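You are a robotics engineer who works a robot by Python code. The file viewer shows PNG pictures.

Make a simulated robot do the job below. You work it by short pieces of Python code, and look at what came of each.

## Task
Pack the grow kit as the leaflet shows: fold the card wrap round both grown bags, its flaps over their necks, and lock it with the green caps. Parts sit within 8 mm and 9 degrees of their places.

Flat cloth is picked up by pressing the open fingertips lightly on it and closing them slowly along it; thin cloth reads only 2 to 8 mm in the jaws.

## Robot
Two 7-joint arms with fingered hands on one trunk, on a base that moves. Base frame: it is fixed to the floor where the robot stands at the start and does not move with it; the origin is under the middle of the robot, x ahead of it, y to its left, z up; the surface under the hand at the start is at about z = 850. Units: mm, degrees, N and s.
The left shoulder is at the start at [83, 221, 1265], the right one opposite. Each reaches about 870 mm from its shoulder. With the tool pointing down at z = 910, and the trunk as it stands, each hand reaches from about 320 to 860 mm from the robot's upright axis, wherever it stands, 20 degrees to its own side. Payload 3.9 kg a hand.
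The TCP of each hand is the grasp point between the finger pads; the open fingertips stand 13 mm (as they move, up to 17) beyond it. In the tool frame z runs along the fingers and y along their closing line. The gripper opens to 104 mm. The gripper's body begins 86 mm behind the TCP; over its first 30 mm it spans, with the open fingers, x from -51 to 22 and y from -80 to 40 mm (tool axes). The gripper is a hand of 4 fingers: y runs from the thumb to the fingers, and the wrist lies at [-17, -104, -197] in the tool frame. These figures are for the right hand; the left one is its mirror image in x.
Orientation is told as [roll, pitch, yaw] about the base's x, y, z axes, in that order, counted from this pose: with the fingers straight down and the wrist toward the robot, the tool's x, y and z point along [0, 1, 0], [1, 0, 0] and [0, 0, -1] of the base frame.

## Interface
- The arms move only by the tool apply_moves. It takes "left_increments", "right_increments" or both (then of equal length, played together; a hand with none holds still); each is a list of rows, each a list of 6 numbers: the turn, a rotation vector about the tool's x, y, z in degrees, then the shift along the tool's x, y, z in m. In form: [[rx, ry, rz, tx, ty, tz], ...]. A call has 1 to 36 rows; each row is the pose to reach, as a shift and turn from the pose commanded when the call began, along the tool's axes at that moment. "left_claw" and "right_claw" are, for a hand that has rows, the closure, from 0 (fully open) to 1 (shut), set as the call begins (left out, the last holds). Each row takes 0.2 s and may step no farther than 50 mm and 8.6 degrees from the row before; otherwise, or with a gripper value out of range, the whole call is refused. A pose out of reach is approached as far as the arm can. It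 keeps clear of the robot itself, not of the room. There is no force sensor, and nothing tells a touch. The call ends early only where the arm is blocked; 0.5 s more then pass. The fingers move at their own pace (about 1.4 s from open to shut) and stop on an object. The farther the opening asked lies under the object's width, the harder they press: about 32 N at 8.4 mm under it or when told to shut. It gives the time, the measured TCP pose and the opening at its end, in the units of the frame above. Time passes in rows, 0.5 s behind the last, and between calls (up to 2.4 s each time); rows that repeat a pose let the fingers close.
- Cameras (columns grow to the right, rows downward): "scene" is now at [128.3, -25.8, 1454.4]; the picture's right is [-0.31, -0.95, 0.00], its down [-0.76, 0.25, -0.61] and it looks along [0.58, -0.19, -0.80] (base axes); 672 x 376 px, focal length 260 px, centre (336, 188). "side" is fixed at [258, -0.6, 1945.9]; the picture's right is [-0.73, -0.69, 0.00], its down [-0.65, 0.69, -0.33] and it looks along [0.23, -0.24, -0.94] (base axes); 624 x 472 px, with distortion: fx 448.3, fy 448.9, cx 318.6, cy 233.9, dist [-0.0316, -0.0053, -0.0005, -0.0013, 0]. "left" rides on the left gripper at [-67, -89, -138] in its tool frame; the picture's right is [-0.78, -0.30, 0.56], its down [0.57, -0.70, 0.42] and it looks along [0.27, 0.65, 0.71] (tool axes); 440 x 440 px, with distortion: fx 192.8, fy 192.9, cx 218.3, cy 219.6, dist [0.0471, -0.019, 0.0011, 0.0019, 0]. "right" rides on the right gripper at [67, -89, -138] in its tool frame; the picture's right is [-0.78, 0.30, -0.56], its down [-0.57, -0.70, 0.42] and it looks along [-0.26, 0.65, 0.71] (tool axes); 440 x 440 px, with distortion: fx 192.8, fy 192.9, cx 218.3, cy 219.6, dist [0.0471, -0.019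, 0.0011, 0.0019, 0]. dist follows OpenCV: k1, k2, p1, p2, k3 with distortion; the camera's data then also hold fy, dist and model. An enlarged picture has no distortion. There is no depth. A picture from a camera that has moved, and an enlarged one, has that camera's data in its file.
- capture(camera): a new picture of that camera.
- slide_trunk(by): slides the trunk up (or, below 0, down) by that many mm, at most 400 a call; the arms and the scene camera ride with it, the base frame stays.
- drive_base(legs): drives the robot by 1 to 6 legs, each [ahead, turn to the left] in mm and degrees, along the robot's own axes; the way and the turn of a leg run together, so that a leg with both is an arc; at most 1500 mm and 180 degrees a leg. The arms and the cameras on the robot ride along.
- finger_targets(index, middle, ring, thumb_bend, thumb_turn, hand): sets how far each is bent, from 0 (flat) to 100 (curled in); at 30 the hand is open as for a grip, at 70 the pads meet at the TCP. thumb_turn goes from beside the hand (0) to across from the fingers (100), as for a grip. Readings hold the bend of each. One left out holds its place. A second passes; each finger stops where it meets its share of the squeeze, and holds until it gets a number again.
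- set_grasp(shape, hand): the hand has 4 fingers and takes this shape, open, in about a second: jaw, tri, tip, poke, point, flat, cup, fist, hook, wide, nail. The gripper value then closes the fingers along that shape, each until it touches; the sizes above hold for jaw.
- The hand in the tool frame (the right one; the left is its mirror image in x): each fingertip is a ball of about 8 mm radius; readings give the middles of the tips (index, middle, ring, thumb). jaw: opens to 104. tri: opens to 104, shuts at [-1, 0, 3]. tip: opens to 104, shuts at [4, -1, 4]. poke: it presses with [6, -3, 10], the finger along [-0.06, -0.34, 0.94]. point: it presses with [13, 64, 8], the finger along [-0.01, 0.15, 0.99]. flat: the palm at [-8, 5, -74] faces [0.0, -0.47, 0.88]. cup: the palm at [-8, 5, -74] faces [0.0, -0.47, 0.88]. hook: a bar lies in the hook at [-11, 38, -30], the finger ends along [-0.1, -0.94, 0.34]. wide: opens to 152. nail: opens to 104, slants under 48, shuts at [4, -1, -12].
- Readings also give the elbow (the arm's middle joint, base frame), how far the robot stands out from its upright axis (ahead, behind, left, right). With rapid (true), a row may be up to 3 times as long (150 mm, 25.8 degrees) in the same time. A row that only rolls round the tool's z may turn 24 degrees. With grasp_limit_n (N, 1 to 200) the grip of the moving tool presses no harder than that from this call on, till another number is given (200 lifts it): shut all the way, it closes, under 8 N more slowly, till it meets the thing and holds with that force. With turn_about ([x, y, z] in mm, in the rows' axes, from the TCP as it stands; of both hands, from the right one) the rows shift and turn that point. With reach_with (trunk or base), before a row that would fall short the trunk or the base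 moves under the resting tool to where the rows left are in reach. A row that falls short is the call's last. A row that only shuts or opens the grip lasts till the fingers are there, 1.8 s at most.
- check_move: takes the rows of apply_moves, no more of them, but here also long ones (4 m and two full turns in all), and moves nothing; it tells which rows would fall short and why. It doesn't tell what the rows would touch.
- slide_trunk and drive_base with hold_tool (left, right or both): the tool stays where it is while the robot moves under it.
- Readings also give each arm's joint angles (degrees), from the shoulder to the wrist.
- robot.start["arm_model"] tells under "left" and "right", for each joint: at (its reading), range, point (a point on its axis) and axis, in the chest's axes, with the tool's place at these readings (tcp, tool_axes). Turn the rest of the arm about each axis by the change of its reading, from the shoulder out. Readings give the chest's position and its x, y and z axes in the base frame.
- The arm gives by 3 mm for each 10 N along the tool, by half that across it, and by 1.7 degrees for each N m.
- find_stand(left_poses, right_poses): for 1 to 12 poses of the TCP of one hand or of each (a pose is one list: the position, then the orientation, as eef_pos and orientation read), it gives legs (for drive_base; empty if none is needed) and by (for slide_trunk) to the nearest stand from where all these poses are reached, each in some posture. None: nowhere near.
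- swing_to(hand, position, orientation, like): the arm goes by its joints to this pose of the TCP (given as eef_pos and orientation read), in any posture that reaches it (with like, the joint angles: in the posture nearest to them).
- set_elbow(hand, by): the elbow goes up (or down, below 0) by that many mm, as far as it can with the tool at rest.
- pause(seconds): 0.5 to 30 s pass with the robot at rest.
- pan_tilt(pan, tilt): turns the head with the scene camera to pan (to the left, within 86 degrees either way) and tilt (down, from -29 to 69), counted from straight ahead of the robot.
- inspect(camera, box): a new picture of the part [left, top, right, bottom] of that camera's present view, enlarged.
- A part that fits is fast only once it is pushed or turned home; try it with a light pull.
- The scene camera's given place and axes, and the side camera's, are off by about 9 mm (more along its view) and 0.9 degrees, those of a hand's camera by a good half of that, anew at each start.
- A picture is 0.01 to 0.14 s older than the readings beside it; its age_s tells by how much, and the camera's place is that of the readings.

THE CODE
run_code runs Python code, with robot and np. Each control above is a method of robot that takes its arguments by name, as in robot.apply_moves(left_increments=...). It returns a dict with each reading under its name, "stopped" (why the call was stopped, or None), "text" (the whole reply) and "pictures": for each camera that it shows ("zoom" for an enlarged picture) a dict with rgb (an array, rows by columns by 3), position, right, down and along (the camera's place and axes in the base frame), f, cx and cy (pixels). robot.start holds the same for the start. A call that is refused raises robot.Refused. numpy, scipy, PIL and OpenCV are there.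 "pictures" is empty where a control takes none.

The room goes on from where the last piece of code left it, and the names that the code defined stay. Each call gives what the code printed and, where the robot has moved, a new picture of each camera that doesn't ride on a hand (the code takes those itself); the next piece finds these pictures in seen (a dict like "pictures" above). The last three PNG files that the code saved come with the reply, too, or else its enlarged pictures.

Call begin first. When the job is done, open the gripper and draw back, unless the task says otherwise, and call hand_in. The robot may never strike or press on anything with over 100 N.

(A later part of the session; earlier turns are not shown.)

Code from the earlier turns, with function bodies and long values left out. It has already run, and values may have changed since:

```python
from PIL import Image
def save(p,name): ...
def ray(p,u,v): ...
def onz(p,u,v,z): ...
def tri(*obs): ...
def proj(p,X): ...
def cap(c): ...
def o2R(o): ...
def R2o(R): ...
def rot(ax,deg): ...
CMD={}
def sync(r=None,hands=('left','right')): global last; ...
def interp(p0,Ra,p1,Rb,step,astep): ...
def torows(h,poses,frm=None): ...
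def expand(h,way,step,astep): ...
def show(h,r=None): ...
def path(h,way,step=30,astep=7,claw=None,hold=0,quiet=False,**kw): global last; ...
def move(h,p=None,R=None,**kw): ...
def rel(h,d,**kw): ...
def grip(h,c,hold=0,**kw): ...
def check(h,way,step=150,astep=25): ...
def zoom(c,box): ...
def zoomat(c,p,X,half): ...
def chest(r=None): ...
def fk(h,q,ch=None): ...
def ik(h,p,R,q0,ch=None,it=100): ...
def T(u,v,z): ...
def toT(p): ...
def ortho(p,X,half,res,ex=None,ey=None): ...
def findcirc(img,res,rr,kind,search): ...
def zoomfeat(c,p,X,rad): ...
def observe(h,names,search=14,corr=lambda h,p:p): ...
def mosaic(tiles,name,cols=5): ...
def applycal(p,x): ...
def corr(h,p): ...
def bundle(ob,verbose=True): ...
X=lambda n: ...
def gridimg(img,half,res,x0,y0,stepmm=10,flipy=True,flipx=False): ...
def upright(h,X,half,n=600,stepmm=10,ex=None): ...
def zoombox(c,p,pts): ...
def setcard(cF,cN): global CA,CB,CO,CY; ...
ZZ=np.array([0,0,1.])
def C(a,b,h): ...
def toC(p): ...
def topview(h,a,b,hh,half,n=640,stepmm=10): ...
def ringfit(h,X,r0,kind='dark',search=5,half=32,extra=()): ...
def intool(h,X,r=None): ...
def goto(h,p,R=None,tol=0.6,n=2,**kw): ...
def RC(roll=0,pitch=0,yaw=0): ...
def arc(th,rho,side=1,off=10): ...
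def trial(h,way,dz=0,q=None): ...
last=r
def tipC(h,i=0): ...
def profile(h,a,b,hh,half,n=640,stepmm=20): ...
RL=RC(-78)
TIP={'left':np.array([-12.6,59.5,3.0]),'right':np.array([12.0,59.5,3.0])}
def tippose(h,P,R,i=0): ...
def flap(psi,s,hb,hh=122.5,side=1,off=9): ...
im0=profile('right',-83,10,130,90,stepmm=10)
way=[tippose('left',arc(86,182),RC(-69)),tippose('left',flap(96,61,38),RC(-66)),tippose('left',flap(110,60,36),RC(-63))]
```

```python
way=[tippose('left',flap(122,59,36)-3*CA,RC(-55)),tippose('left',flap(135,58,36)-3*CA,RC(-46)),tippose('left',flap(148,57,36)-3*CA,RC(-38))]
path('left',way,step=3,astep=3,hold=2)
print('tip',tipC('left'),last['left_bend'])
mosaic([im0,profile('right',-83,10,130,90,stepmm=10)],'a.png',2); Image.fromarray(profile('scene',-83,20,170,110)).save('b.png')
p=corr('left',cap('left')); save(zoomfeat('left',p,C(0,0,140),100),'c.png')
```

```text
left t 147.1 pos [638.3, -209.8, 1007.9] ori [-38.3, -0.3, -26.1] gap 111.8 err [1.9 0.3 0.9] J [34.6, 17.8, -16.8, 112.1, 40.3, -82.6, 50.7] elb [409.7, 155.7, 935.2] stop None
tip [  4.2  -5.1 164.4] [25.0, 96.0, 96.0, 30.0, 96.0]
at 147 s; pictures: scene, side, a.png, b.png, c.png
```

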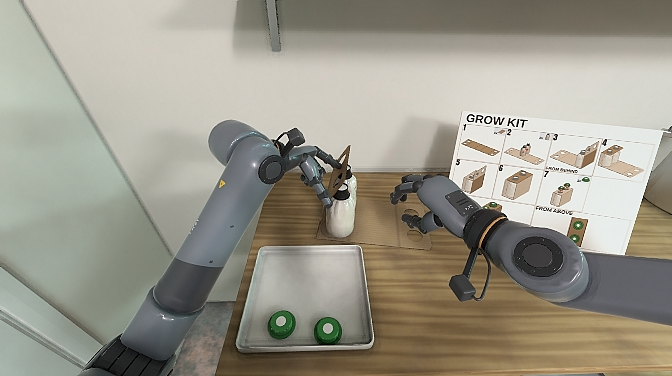

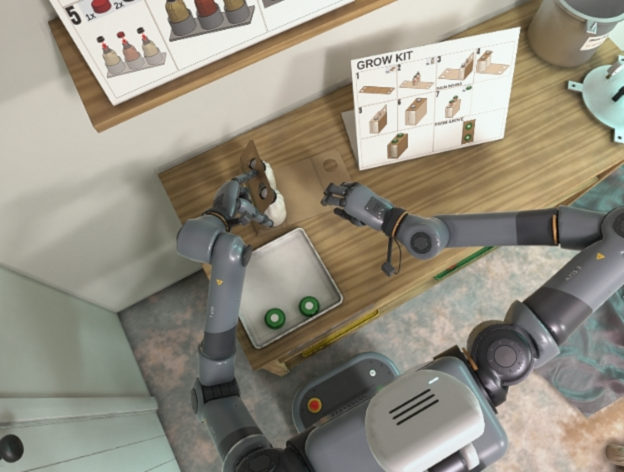

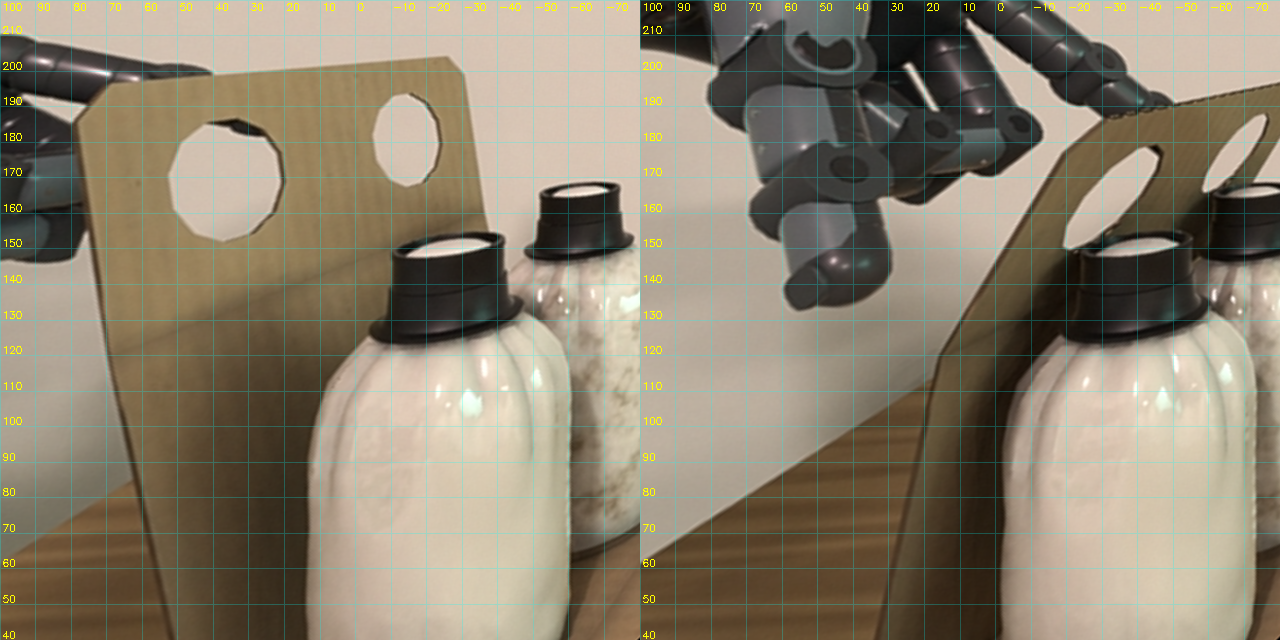

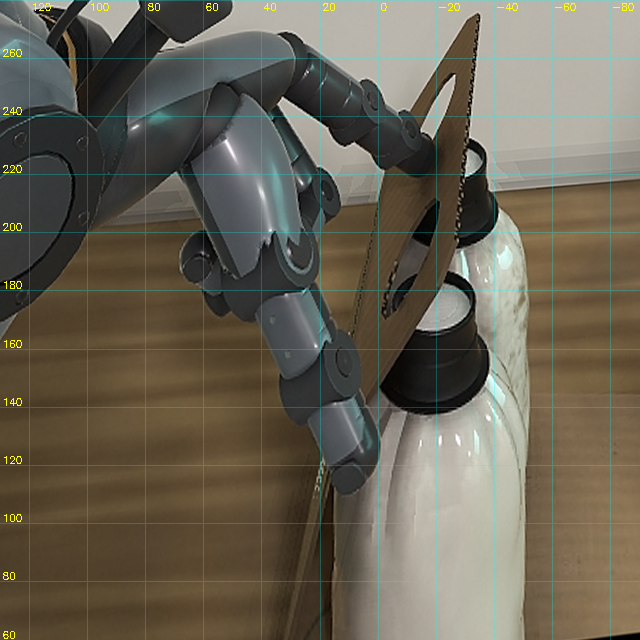

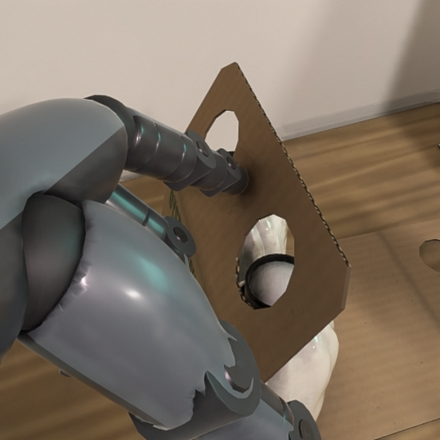

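```python
way=[tippose('left',C(0,25,182),RC(-50)),tippose('left',C(0,60,185),RC(-62)),tippose('left',C(0,100,180),RC(-70))]
path('left',way,step=5,astep=4,hold=3)
mosaic([im0,profile('right',-83,10,130,90,stepmm=10)],'a.png',2); Image.fromarray(profile('scene',-83,20,130,140)).save('b.png')
Image.fromarray(profile('right',-83,10,100,120,stepmm=10)).save('c.png')
```

```text
left t 152.4 pos [684.6, -119.0, 1022.3] ori [-70.1, 0.1, -26.0] gap 111.0 err [0.1 0.  1.1] J [24.9, 15.1, 8.2, 106.2, 69.4, -76.2, 39.0] elb [372.8, 176.2, 905.8] stop None
at 152 s; pictures: scene, side, a.png, b.png, c.png
```

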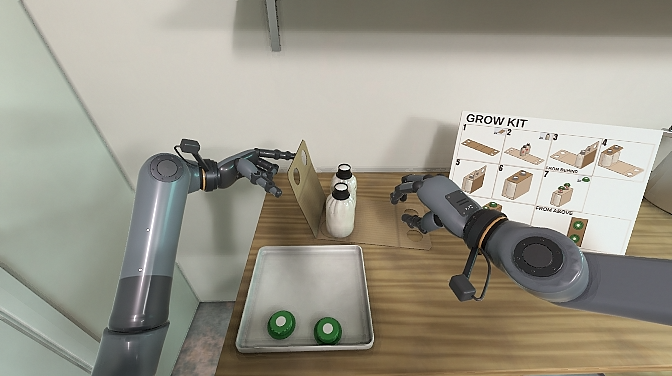

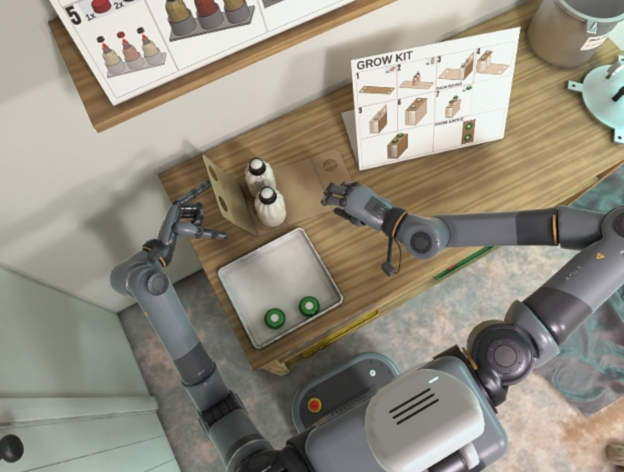

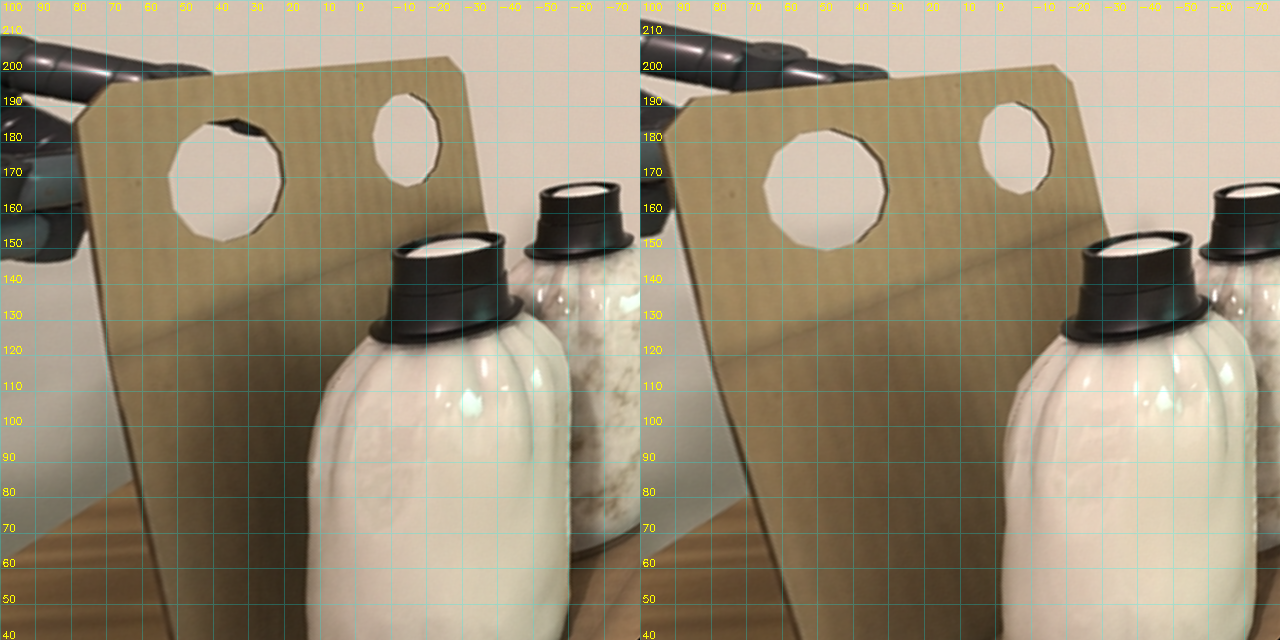

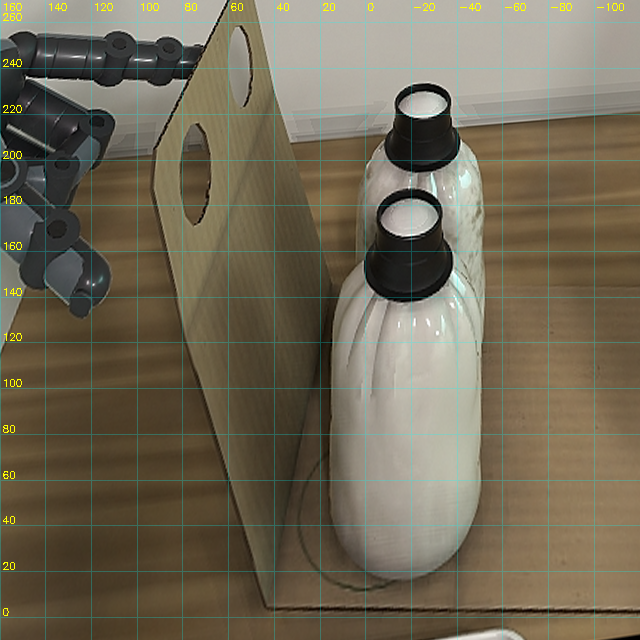

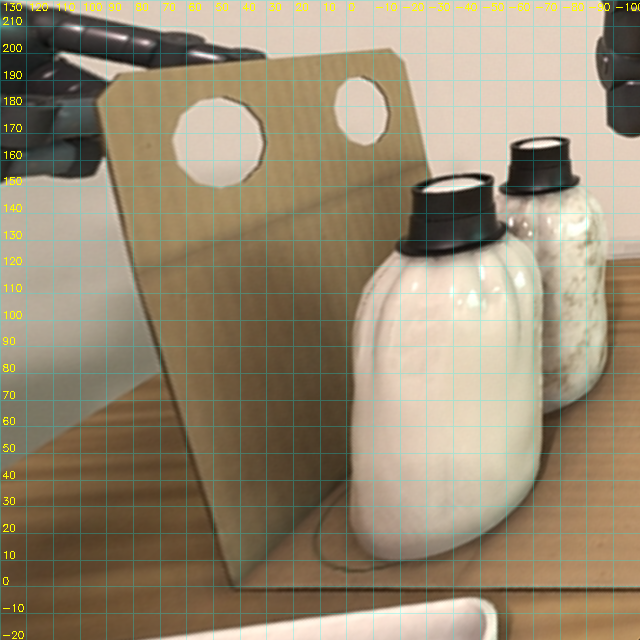

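```python
way=[tippose('left',arc(th,178),RC(-72)) for th in (65,55,45)]
path('left',way,step=6,astep=4,hold=3)
Image.fromarray(profile('right',-83,70,100,120,stepmm=10)).save('c.png');Image.fromarray(profile('scene',-83,60,130,150)).save('b.png')
```

```text
left t 156.7 pos [717.6, -52.6, 959.1] ori [-72.2, -0.3, -26.1] gap 111.0 err [0.7 0.4 0.3] J [22.7, 17.9, 15.4, 94.4, 78.9, -77.7, 24.6] elb [368.7, 200.0, 905.4] stop None
at 157 s; pictures: scene, side, c.png, b.png
```

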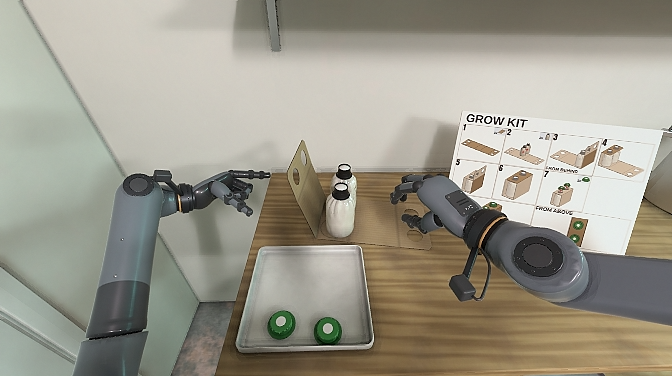

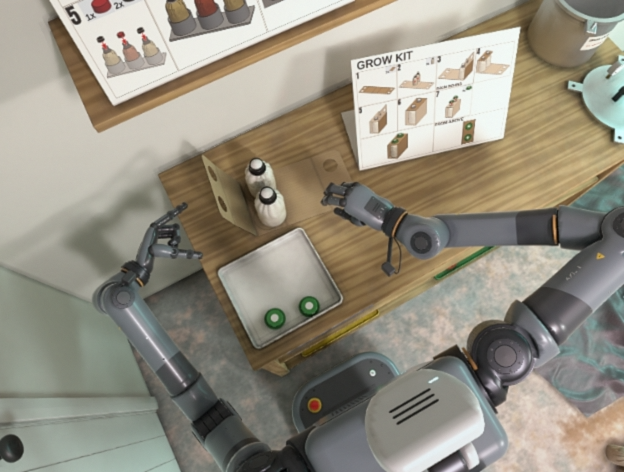

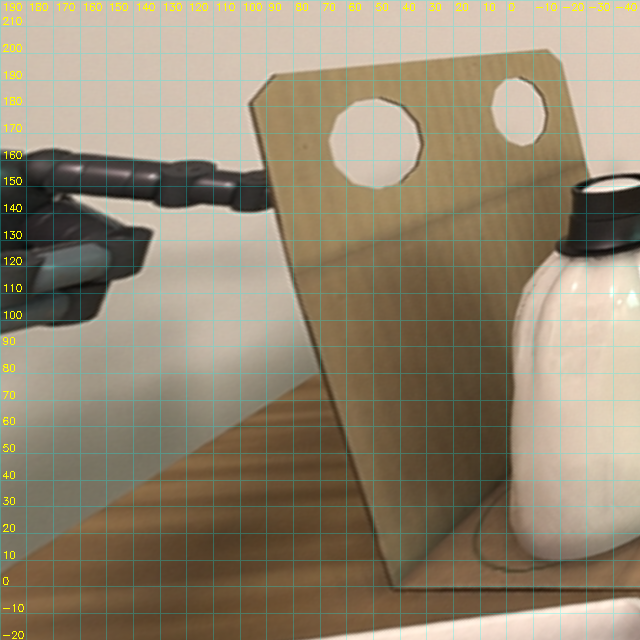

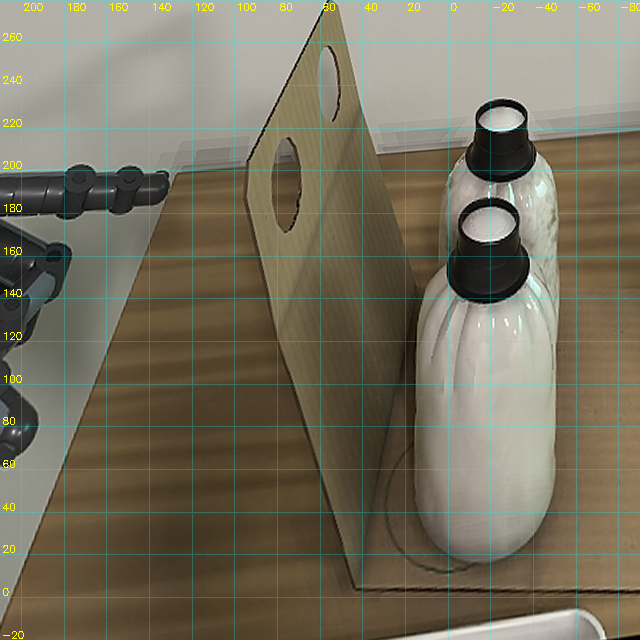

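```python
r=robot.slide_trunk(by=140); sync(r); print(r['chest position'])
Rg=o2R([0,0,5])
way=[(C(-60,-90,230),RC(0,-15,31)),(C(-38,-15,185),Rg)]
print(check('right',way)[:100])
path('right',way,claw=0.45,step=15,astep=5,hold=2)
XN,im,z=ringfit('right',C(-41,-16,140),15.6,search=8); 
Image.fromarray(topview('right',-40,0,0,70,700)).save('c.png')
move('right',C(44,-15,180),step=15,hold=2)
XF,im2,z=ringfit('right',C(41,-16,140),15.6,search=8); mosaic([im,im2],'a.png',2)
```

```text
[65.3, -22.6, 1281.5]
every row is in reach
right fingertips at the last pose, as now bent (base frame): [[667.0, -230.0, 
right t 162.9 pos [650.3, -239.4, 1038.3] ori [0.0, -0.1, 4.9] gap 56.0 err [ 0.4 -1.3  1.3] J [112.4, 44.8, -126.2, 104.9, 56.8, -26.4, 85.8] elb [291.8, -418.2, 1424.2] stop None
ring [ 646.5 -237.1  992. ] C [-41.6 -15.6 140. ] r 15.4 s 6.8
right t 164.7 pos [723.9, -274.8, 1030.9] ori [0.0, -0.1, 4.9] gap 56.0 err [ 0.4 -0.5 -1.1] J [107.2, 36.3, -123.8, 84.2, 81.0, -22.5, 60.4] elb [323.3, -389.9, 1393.9] stop None
ring [ 721.3 -272.3  992. ] C [ 41.1 -14.2 140. ] r 15.5 s 6.8
at 165 s; pictures: scene, side, c.png, a.png
```

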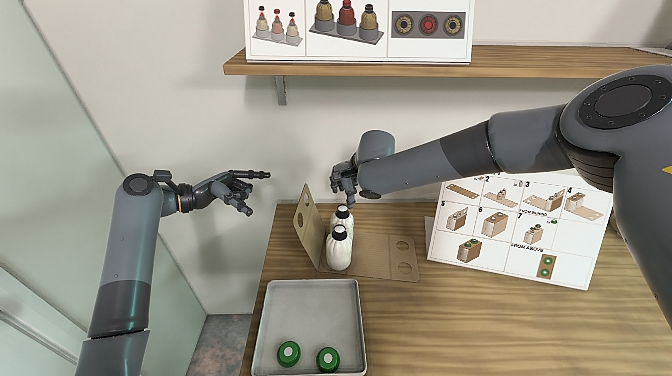

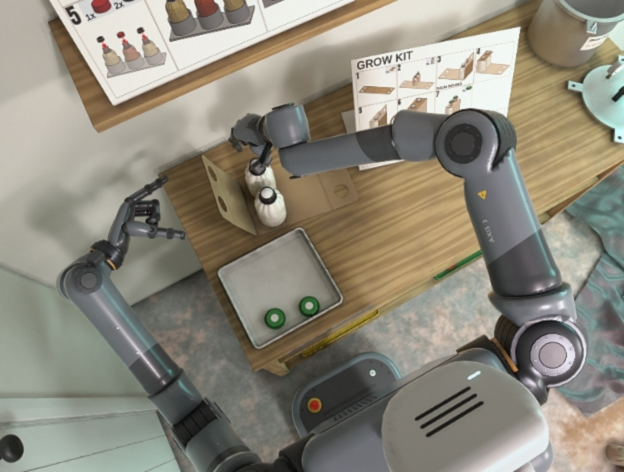

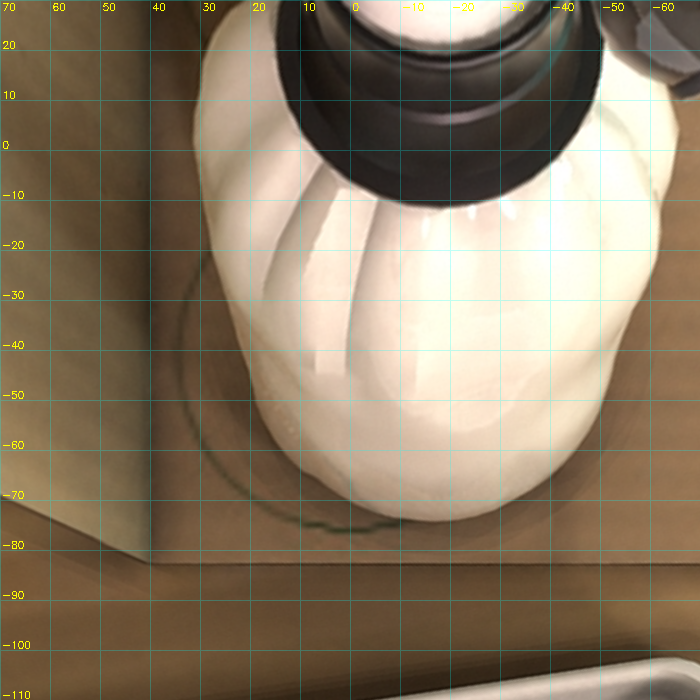

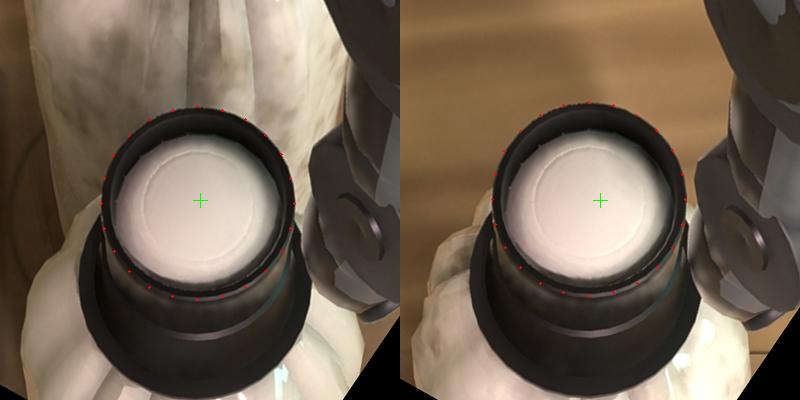

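```python
r=robot.set_elbow(hand='right',by=-170); last=r; show('right')
def shiftbag(Xn,Xt,Rg):
    OFF=np.array([-1.0,-2.8,0])
    pb=np.r_[Xn[:2],986.5]-Rg@OFF
    move('right',pb+[0,0,32],Rg,claw=0.5,step=15,quiet=True)
    goto('right',pb,step=8,n=1,tol=1.2)
    grip('right',1.0,grasp_limit_n=20,hold=1); print(last['right_fingertips'])
    d=np.r_[(Xt-Xn)[:2],0]; p0=CMD['right'][0].copy()
    path('right',[(p0+[0,0,6],None),(p0+d+[0,0,6],None)],step=3,hold=2,quiet=True)
    move('right',p0+d+[0,0,-0.8],step=2,hold=2)
    grip('right',0.64,hold=2,quiet=True); grip('right',0.5,hold=1,quiet=True)
    rel('right',[0,0,36],step=10,hold=2,quiet=True)
    return ringfit('right',np.r_[Xt[:2],992],15.6)
XF2,im,z=shiftbag(XF,C(40.8,0,140),Rg)
XN2,im2,z=shiftbag(XN,C(-40.8,0,140),Rg)
mosaic([im,im2],'a.png',2)
Image.fromarray(topview('right',-40,0,0,70,700)).save('c.png')
```

```text
right t 166.5 pos [723.3, -275.6, 1032.3] ori [-0.1, 0.0, 4.8] gap 56.0 err [-0.2 -1.3  0.3] J [67.5, 36.7, -65.5, 81.8, 53.6, -57.6, 38.9] elb [298.3, -437.8, 1223.5] stop None
right t 169.0 pos [723.3, -272.1, 988.4] ori [-0.1, 0.1, 4.8] gap 51.4 err [-1.2 -2.1  1.1] J [64.4, 34.0, -67.4, 78.5, 49.9, -53.7, 39.7] elb [293.2, -427.0, 1202.9] stop None
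  miss [-0.7 -1.   1.9]
right t 170.9 pos [723.2, -271.8, 988.2] ori [-0.1, 0.1, 4.8] gap 21.4 err [-1.3 -1.8  0.9] J [64.4, 34.0, -67.4, 78.5, 49.9, -53.7, 39.7] elb [293.2, -427.0, 1202.9] stop None
[[8.3, 13.2, 3.9], [-11.1, 13.2, 2.5], [-30.2, -7.0, -57.3], [-1.4, -25.8, 3.1]]
right t 174.2 pos [730.1, -259.3, 987.9] ori [-0.1, 0.0, 4.8] gap 16.2 err [-0.4 -2.1  1.4] J [65.1, 31.8, -67.5, 76.7, 49.3, -53.9, 40.1] elb [301.3, -416.9, 1204.0] stop None
ring [ 724.1 -261.4  992. ] C [ 38.8  -3.1 140. ] r 15.5 s 6.0
right t 181.7 pos [650.1, -236.2, 987.1] ori [-0.1, 0.1, 4.8] gap 51.6 err [ 0.5 -1.7  0.7] J [58.0, 41.8, -68.0, 100.0, 40.4, -60.1, 52.2] elb [259.8, -459.7, 1193.0] stop None
  miss [ 0.9 -0.3  0.6]
right t 184.0 pos [650.0, -236.1, 986.9] ori [-0.1, 0.1, 4.8] gap 22.1 err [ 0.4 -1.6  0.5] J [58.0, 41.8, -68.0, 100.0, 40.4, -60.1, 52.3] elb [259.8, -459.7, 1193.0] stop None
[[7.8, 17.0, 3.5], [-11.2, 17.3, 4.2], [-30.6, -7.2, -61.2], [0.6, -21.4, 3.5]]
right t 187.4 pos [657.4, -221.6, 987.7] ori [-0.1, 0.0, 4.8] gap 21.7 err [ 0.2 -0.8  2.1] J [58.9, 38.9, -68.3, 97.8, 39.9, -60.7, 52.7] elb [271.0, -453.4, 1188.7] stop None
ring [ 655.9 -222.3  992. ] C [-39.6   1.8 140. ] r 15.4 s 5.6
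at 191 s; pictures: scene, side, a.png, c.png
```

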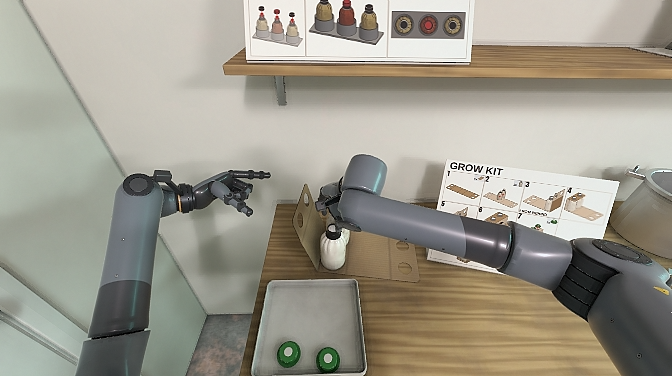

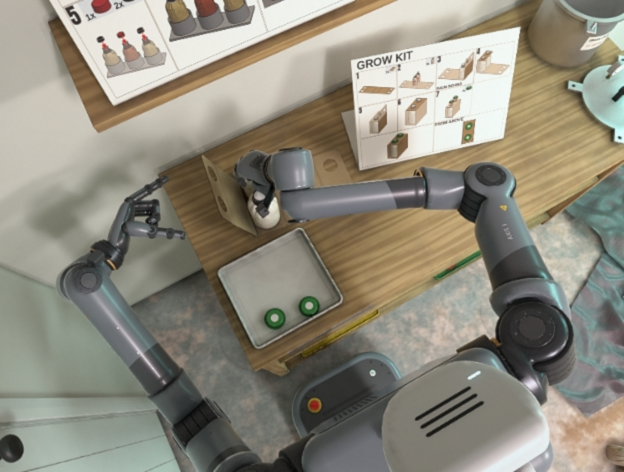

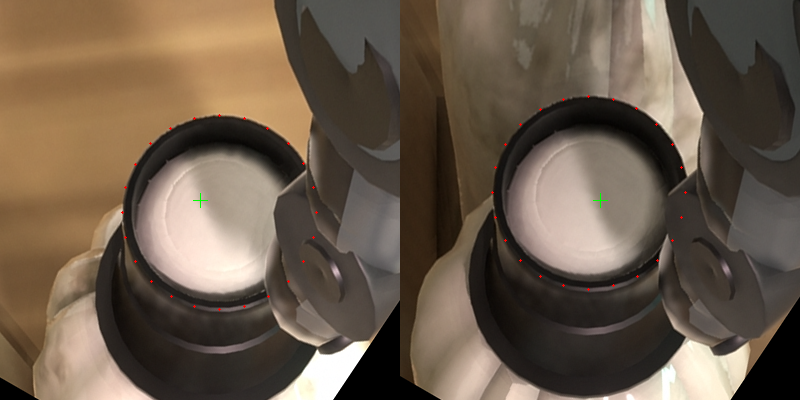

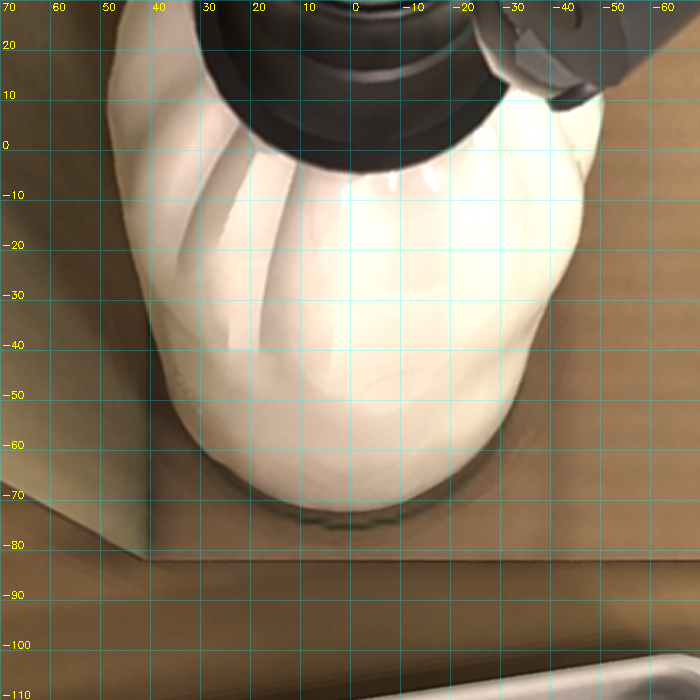

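```python
def heldoff(h='right'):
    t=np.array(last[h+'_fingertips']); return np.array([-1.0 if h=='right' else 1.0,((t[0,1]+t[1,1])/2+t[3,1])/2,0])
def shiftbag(Xn,Xt,Rg):
    OFF=np.array([-1.0,-2.8,0])
    pb=np.r_[Xn[:2],986.5]-Rg@OFF
    move('right',pb+[0,0,32],Rg,claw=0.5,step=15,quiet=True)
    move('right',pb,step=8,hold=1)
    grip('right',1.0,grasp_limit_n=20,hold=1,quiet=True)
    rel('right',[0,0,5],step=3,hold=1,quiet=True); print(last['right_fingertips'])
    bias=np.array(last['right_eef_pos'])-CMD['right'][0]
    tg=np.r_[Xt[:2],991.5]-Rg@heldoff(); tg[:2]-=0.7*bias[:2]
    move('right',tg,step=3,hold=2)
    move('right',tg+[0,0,-6],step=2,hold=2); print('neck est',toC(np.array(last['right_eef_pos'])+Rg@heldoff()))
    grip('right',0.64,hold=2,quiet=True); grip('right',0.5,hold=1,quiet=True)
    rel('right',[0,0,36],step=10,hold=2,quiet=True)
    return ringfit('right',np.r_[Xt[:2],992],15.6)
XF3,im,z=shiftbag(XF2,C(41.3,0.3,140),Rg)
path('right',[(C(-20,-60,200),RC(0,-10,40)),(C(10,-110,170),RC(0,-25,75))],step=20,hold=2)
XF4,im2,z=ringfit('right',C(41,0,140),15.6); XN4,im3,z=ringfit('right',C(-41,0,140),15.6); mosaic([im,im2,im3],'a.png',3)
Image.fromarray(topview('right',0,0,0,100,800)).save('c.png')
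```

```text
right t 194.3 pos [726.5, -262.0, 987.0] ori [-0.2, 0.0, 4.9] gap 50.8 err [-0.3 -1.9  0.5] J [64.4, 32.5, -67.2, 77.8, 48.9, -54.1, 40.3] elb [297.4, -422.2, 1202.1] stop None
[[8.0, 17.1, 3.2], [-10.5, 17.0, 3.7], [-30.3, -4.6, -64.0], [-1.7, -22.1, 3.5]]
right t 199.0 pos [730.8, -258.5, 993.3] ori [-0.1, 0.0, 4.9] gap 21.7 err [ 1.  -0.9  1.8] J [65.1, 31.8, -67.0, 77.1, 49.3, -54.6, 40.0] elb [299.5, -418.5, 1203.7] stop None
right t 200.1 pos [729.8, -258.7, 988.7] ori [-0.1, 0.0, 4.9] gap 21.7 err [-0.  -1.1  3.2] J [64.8, 31.5, -67.1, 76.6, 48.9, -54.2, 40.0] elb [302.1, -416.7, 1199.2] stop None
neck est [ 41.2  -0.3 136.7]
ring [ 728.9 -258.8  992. ] C [ 42.    1.3 140. ] r 15.3 s 5.7
right t 207.0 pos [649.9, -345.3, 1022.9] ori [0.0, -24.9, 48.8] gap 49.9 err [-1.2 -0.7  0.9] J [49.6, 54.9, -46.9, 85.3, 116.9, -43.9, -53.4] elb [198.2, -507.7, 1201.8] stop None
ring [ 724.8 -264.1  992. ] C [ 40.6  -5.3 140. ] r 17.7 s 3.2
ring [ 653.1 -225.3  992. ] C [-40.8  -2.1 140. ] r 16.3 s 4.5
at 207 s; pictures: scene, side, a.png, c.png
```

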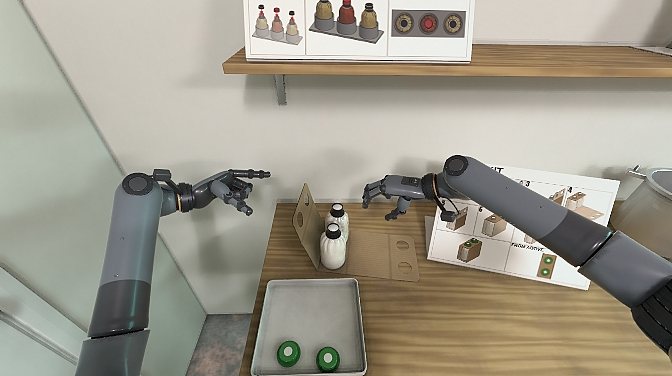

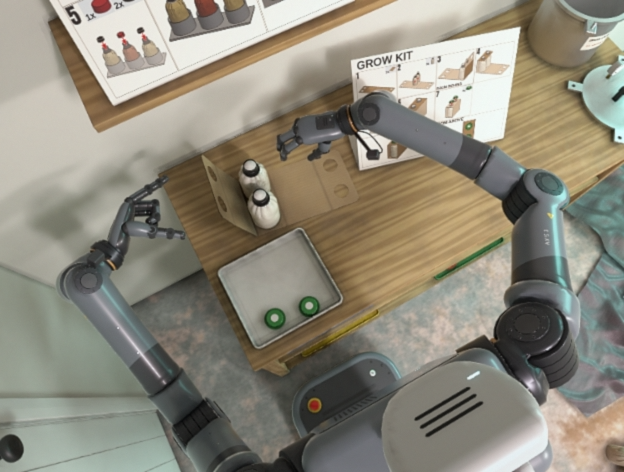

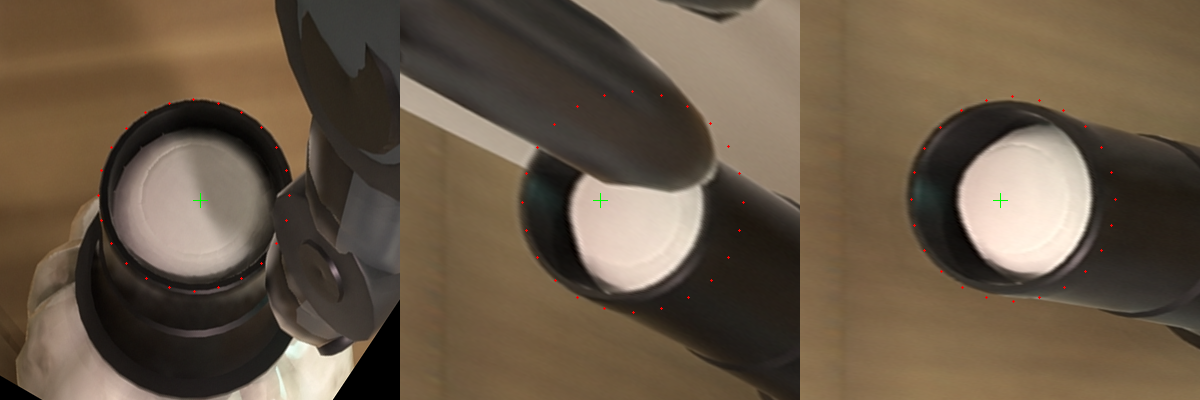

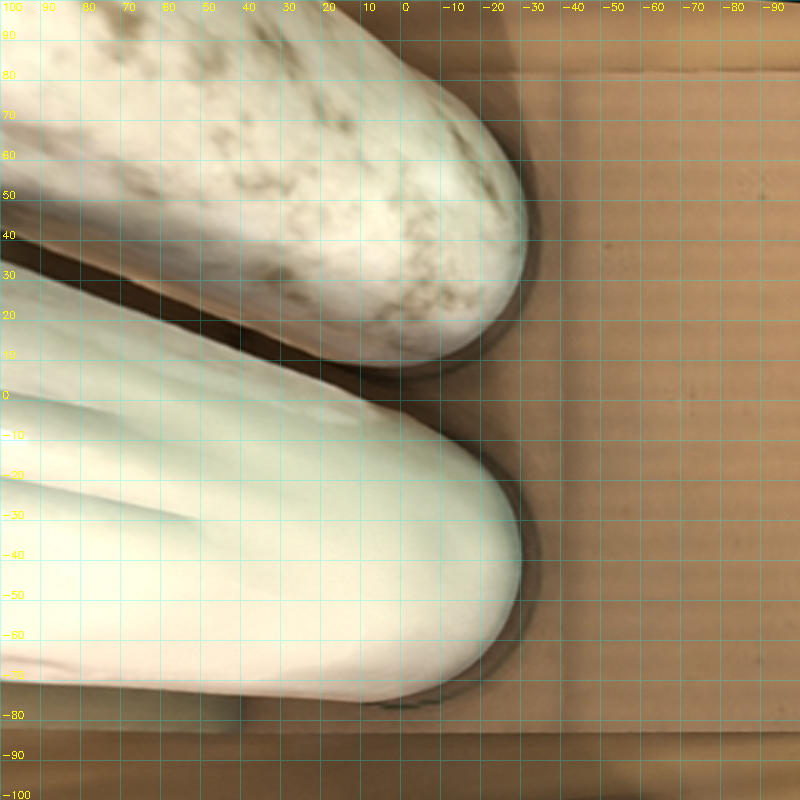

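```python
way=[(C(-120,220,220),RC(-30,-20,-10)),(C(-180,190,175),RC(0,-40,-20))]
print(check('left',way)[:100]); path('left',way,step=25,hold=1,claw=None)
def pinchR(psi_t,gam,side=1):
    # tool z against the flap's direction, tool y along its outer normal, leaning forward by gam
    t=np.radians(psi_t); d=side*CB*np.cos(t)+ZZ*np.sin(t); n=side*CB*np.sin(t)-ZZ*np.cos(t)
    g=np.radians(gam); z=-d*np.cos(g)+CA*np.sin(g)
    return np.array([np.cross(n,z),n,z]).T
def link(th,psi,s,side=1,L=123.5,a=0):
    t,u=np.radians([th,psi]); return C(a,side*(41+L*np.cos(t)+s*np.cos(u)),-1+L*np.sin(t)+s*np.sin(u))
PIN=np.array([-1,0,3.5])
def pinpose(th,psi,psi_t,s=62,gam=30,side=1,L=123.5,a=0):
    R=pinchR(psi_t,gam,side); return (link(th,psi,s,side,L,a)-R@(PIN*[side,1,1]),R)
plan=[(71.5,75.5,88),(73,90,95),(76,105,105),(79,120,117),(82,135,128),(85,150,138),(88,165,146),(90,180,150)]
way=[pinpose(71.5,75.5,88,s=105)]+[pinpose(*x) for x in plan]
trial('right',way); print(check('right',way)[:300])
for p,R in way: print('cam',toC(p+R@[67,-89,-138]),'wrist',toC(p+R@[-17,-104,-197]))
Image.fromarray(profile('left',-83,40,110,120,stepmm=10)).save('c.png'); save(cap('left'),'a.png')
```

```text
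every row is in reach
left fingertips at the last pose, as now bent (base frame): [[639.0, -35.0, 10
left t 210.0 pos [614.4, 8.7, 1027.5] ori [-0.2, -39.9, -46.1] gap 111.0 err [1.5 0.2 0.5] J [-19.0, 13.2, 0.9, 136.6, 46.3, -45.6, -27.8] elb [157.2, 247.0, 1005.7] stop None
 q [ 78.  30. -73.  85.  62. -45. -16.] e 0.0 0.0 elbT [ 443. -268. 1259.] wristT [ 647.   19. 1254.]
 q [ 71.  29. -71.  84.  57. -44. -18.] e 0.0 0.0 elbT [ 435. -274. 1225.] wristT [ 646.    8. 1213.]
 q [ 64.  34. -66.  90.  55. -40. -19.] e 0.0 0.0 elbT [ 420. -306. 1204.] wristT [ 641.  -32. 1202.]
 q [ 56.  39. -61.  95.  57. -31. -22.] e 0.0 0.0 elbT [ 396. -340. 1180.] wristT [ 635.  -82. 1179.]
 q [ 50.  44. -59.  97.  66. -18. -30.] e 0.0 0.0 elbT [ 372. -370. 1167.] wristT [ 629. -130. 1140.]
 q [ 60.  52. -81.  96.  68.  11. -18.] e 0.0 0.0 elbT [ 380. -390. 1219.] wristT [ 624. -168. 1096.]
 q [ 54.  51. -82.  90.  57.  25.  -8.] e 0.0 0.0 elbT [ 369. -392. 1193.] wristT [ 621. -194. 1049.]
 q [ 48.  47. -78.  83.  49.  36.  -1.] e 0.0 0.0 elbT [ 356. -385. 1160.] wristT [ 619. -211. 1005.]
 q [ 43.  43. -75.  76.  43.  42.   3.] e 0.0 0.0 elbT [ 347. -373. 1135.] wristT [ 618. -218.  975.]
every row is in reach
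right fingertips at the last pose, as now bent (base frame): [[682.0, -238.0, 1001.0], [695.0, -253.0, 1007.0], [652.0, -313.0, 1002.0], [673.0, -276.0, 946.0]]
cam [-129.6   20.6  309.4] wrist [-86.4   8.9 402.9]
cam [-129.6    9.9  267.7] wrist [-86.4  -1.9 361.3]
cam [-129.6  -19.3  259.6] wrist [-86.4 -42.3 351. ]
cam [-129.6  -54.1  241.2] wrist [-86.4 -92.6 327.3]
cam [-129.6  -85.9  212.4] wrist [ -86.4 -141.6  288.6]
cam [-129.6 -110.3  180.1] wrist [ -86.4 -179.4  244.2]
cam [-129.6 -127.3  146.1] wrist [ -86.4 -206.5  197.3]
cam [-129.6 -137.8  114.2] wrist [ -86.4 -223.3  153.8]
cam [-129.6 -142.2   89.7] wrist [ -86.4 -230.3  123.3]
at 210 s; pictures: scene, side, c.png, a.png
```

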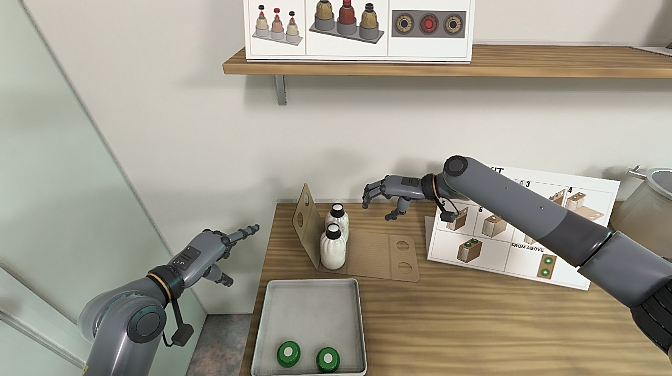

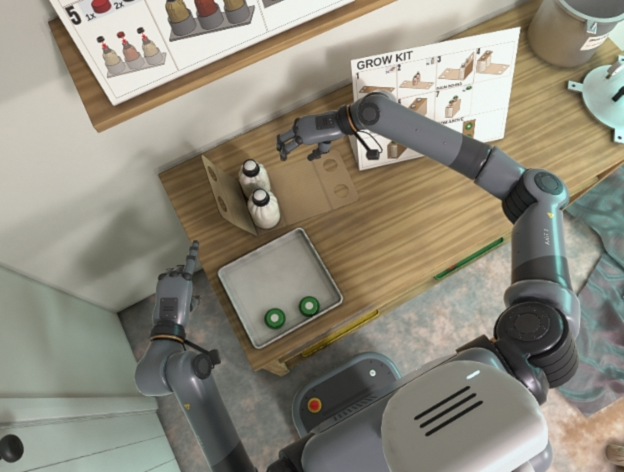

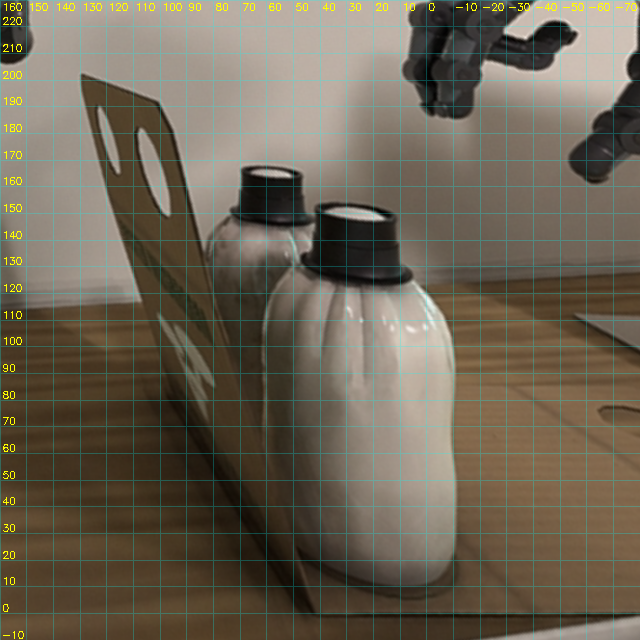

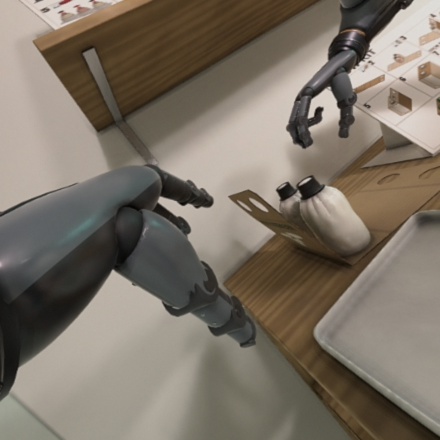

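```python
p1,R1=pinpose(71.5,75.5,88,s=108)
way=[(C(0,-70,225),RC(0,-20,75)),(p1,R1)]
path('right',way,claw=0.62,step=20,astep=6,hold=2)
imA=profile('left',0,80,180,70,stepmm=10)
p=corr('right',cap('right')); save(zoomfeat('right',p,link(71.5,75.5,62),80),'b.png')
move('right',*pinpose(71.5,75.5,88,s=62),step=6,hold=2)
print([tipC('right',i) for i in (0,1,3)])
mosaic([imA,profile('left',0,80,180,70,stepmm=10)],'a.png',2)
p=corr('right',cap('right')); save(zoomfeat('right',p,link(71.5,75.5,62),80),'c.png')
```

```text
right t 213.3 pos [736.8, -144.9, 1075.6] ori [-29.9, 2.0, 63.7] gap 39.5 err [ 1.2 -0.9  0.4] J [80.1, 31.0, -75.8, 84.7, 64.4, -44.0, -14.7] elb [332.6, -399.7, 1269.9] stop None
right t 215.3 pos [730.7, -154.5, 1032.0] ori [-29.9, 2.0, 63.7] gap 39.5 err [ 0.2 -0.2  1.3] J [76.3, 31.3, -78.7, 84.7, 60.3, -39.8, -13.4] elb [325.1, -407.0, 1253.3] stop None
[array([ -8.4, 123.5, 171. ]), array([  8.3, 123.7, 181.2]), array([ -1.3,  66.3, 178.9])]
at 215 s; pictures: scene, side, b.png, a.png, c.png
```

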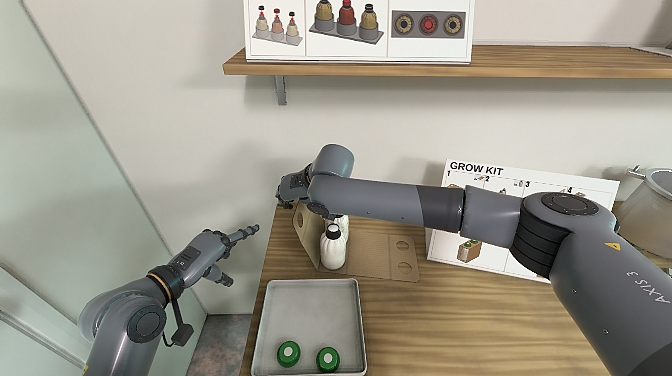

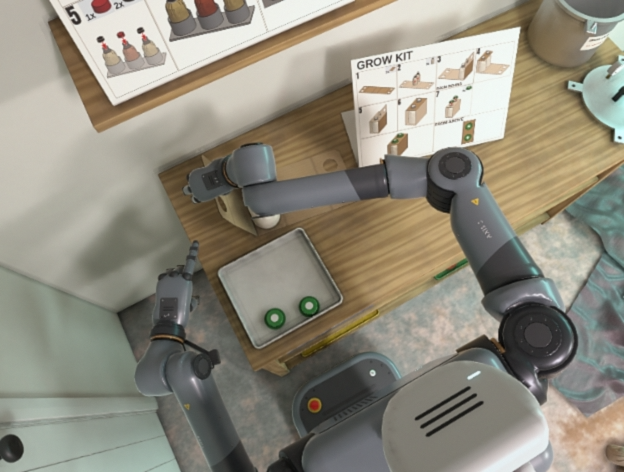

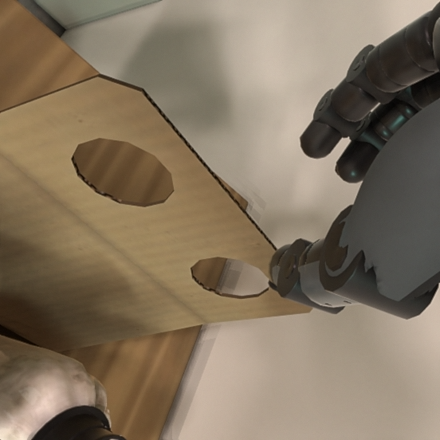

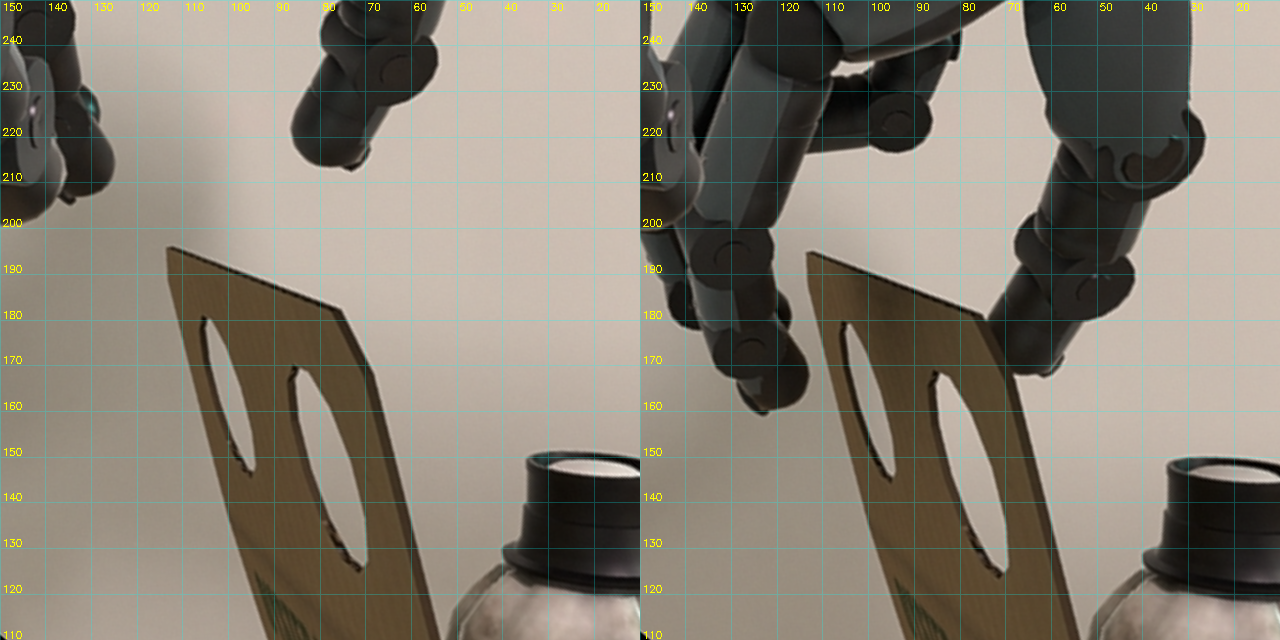

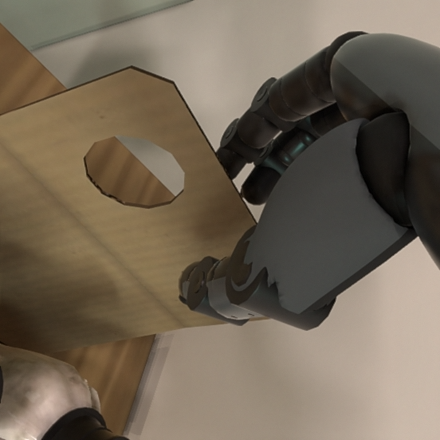

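```python
grip('right',1.0,grasp_limit_n=10,hold=1)
print([tipC('right',i) for i in (0,1,3)])
imA=profile('left',-83,50,120,100,stepmm=10)
path('right',[pinpose(72,90,96),pinpose(74,105,106),pinpose(76,118,116)],step=3,astep=2.5,hold=2)
print([tipC('right',i) for i in (0,1,3)])
mosaic([imA,profile('left',-83,50,120,100,stepmm=10)],'a.png',2)
p=corr('right',cap('right')); save(zoomfeat('right',p,link(76,118,40),90),'c.png')
```

```text
right t 217.4 pos [731.8, -155.8, 1031.3] ori [-29.9, 2.0, 63.7] gap 0.0 err [ 1.3 -1.5  0.6] J [76.3, 31.3, -78.7, 84.6, 60.4, -39.8, -13.5] elb [325.1, -407.0, 1253.3] stop None
[array([ -5.1, 100.5, 172.3]), array([ 10.1, 103.2, 180.7]), array([  0.2,  88.6, 177.7])]
right t 222.0 pos [705.8, -204.1, 1031.4] ori [-30.3, -26.0, 63.8] gap 0.0 err [-0.4 -0.3  3.5] J [58.3, 46.7, -70.9, 96.0, 56.8, -11.0, -13.6] elb [242.6, -478.6, 1203.1] stop None
[array([ -7.1,  48.3, 175.8]), array([  8.5,  45.5, 185.9]), array([ -2.3,  34.8, 174. ])]
at 222 s; pictures: scene, side, a.png, c.png
```

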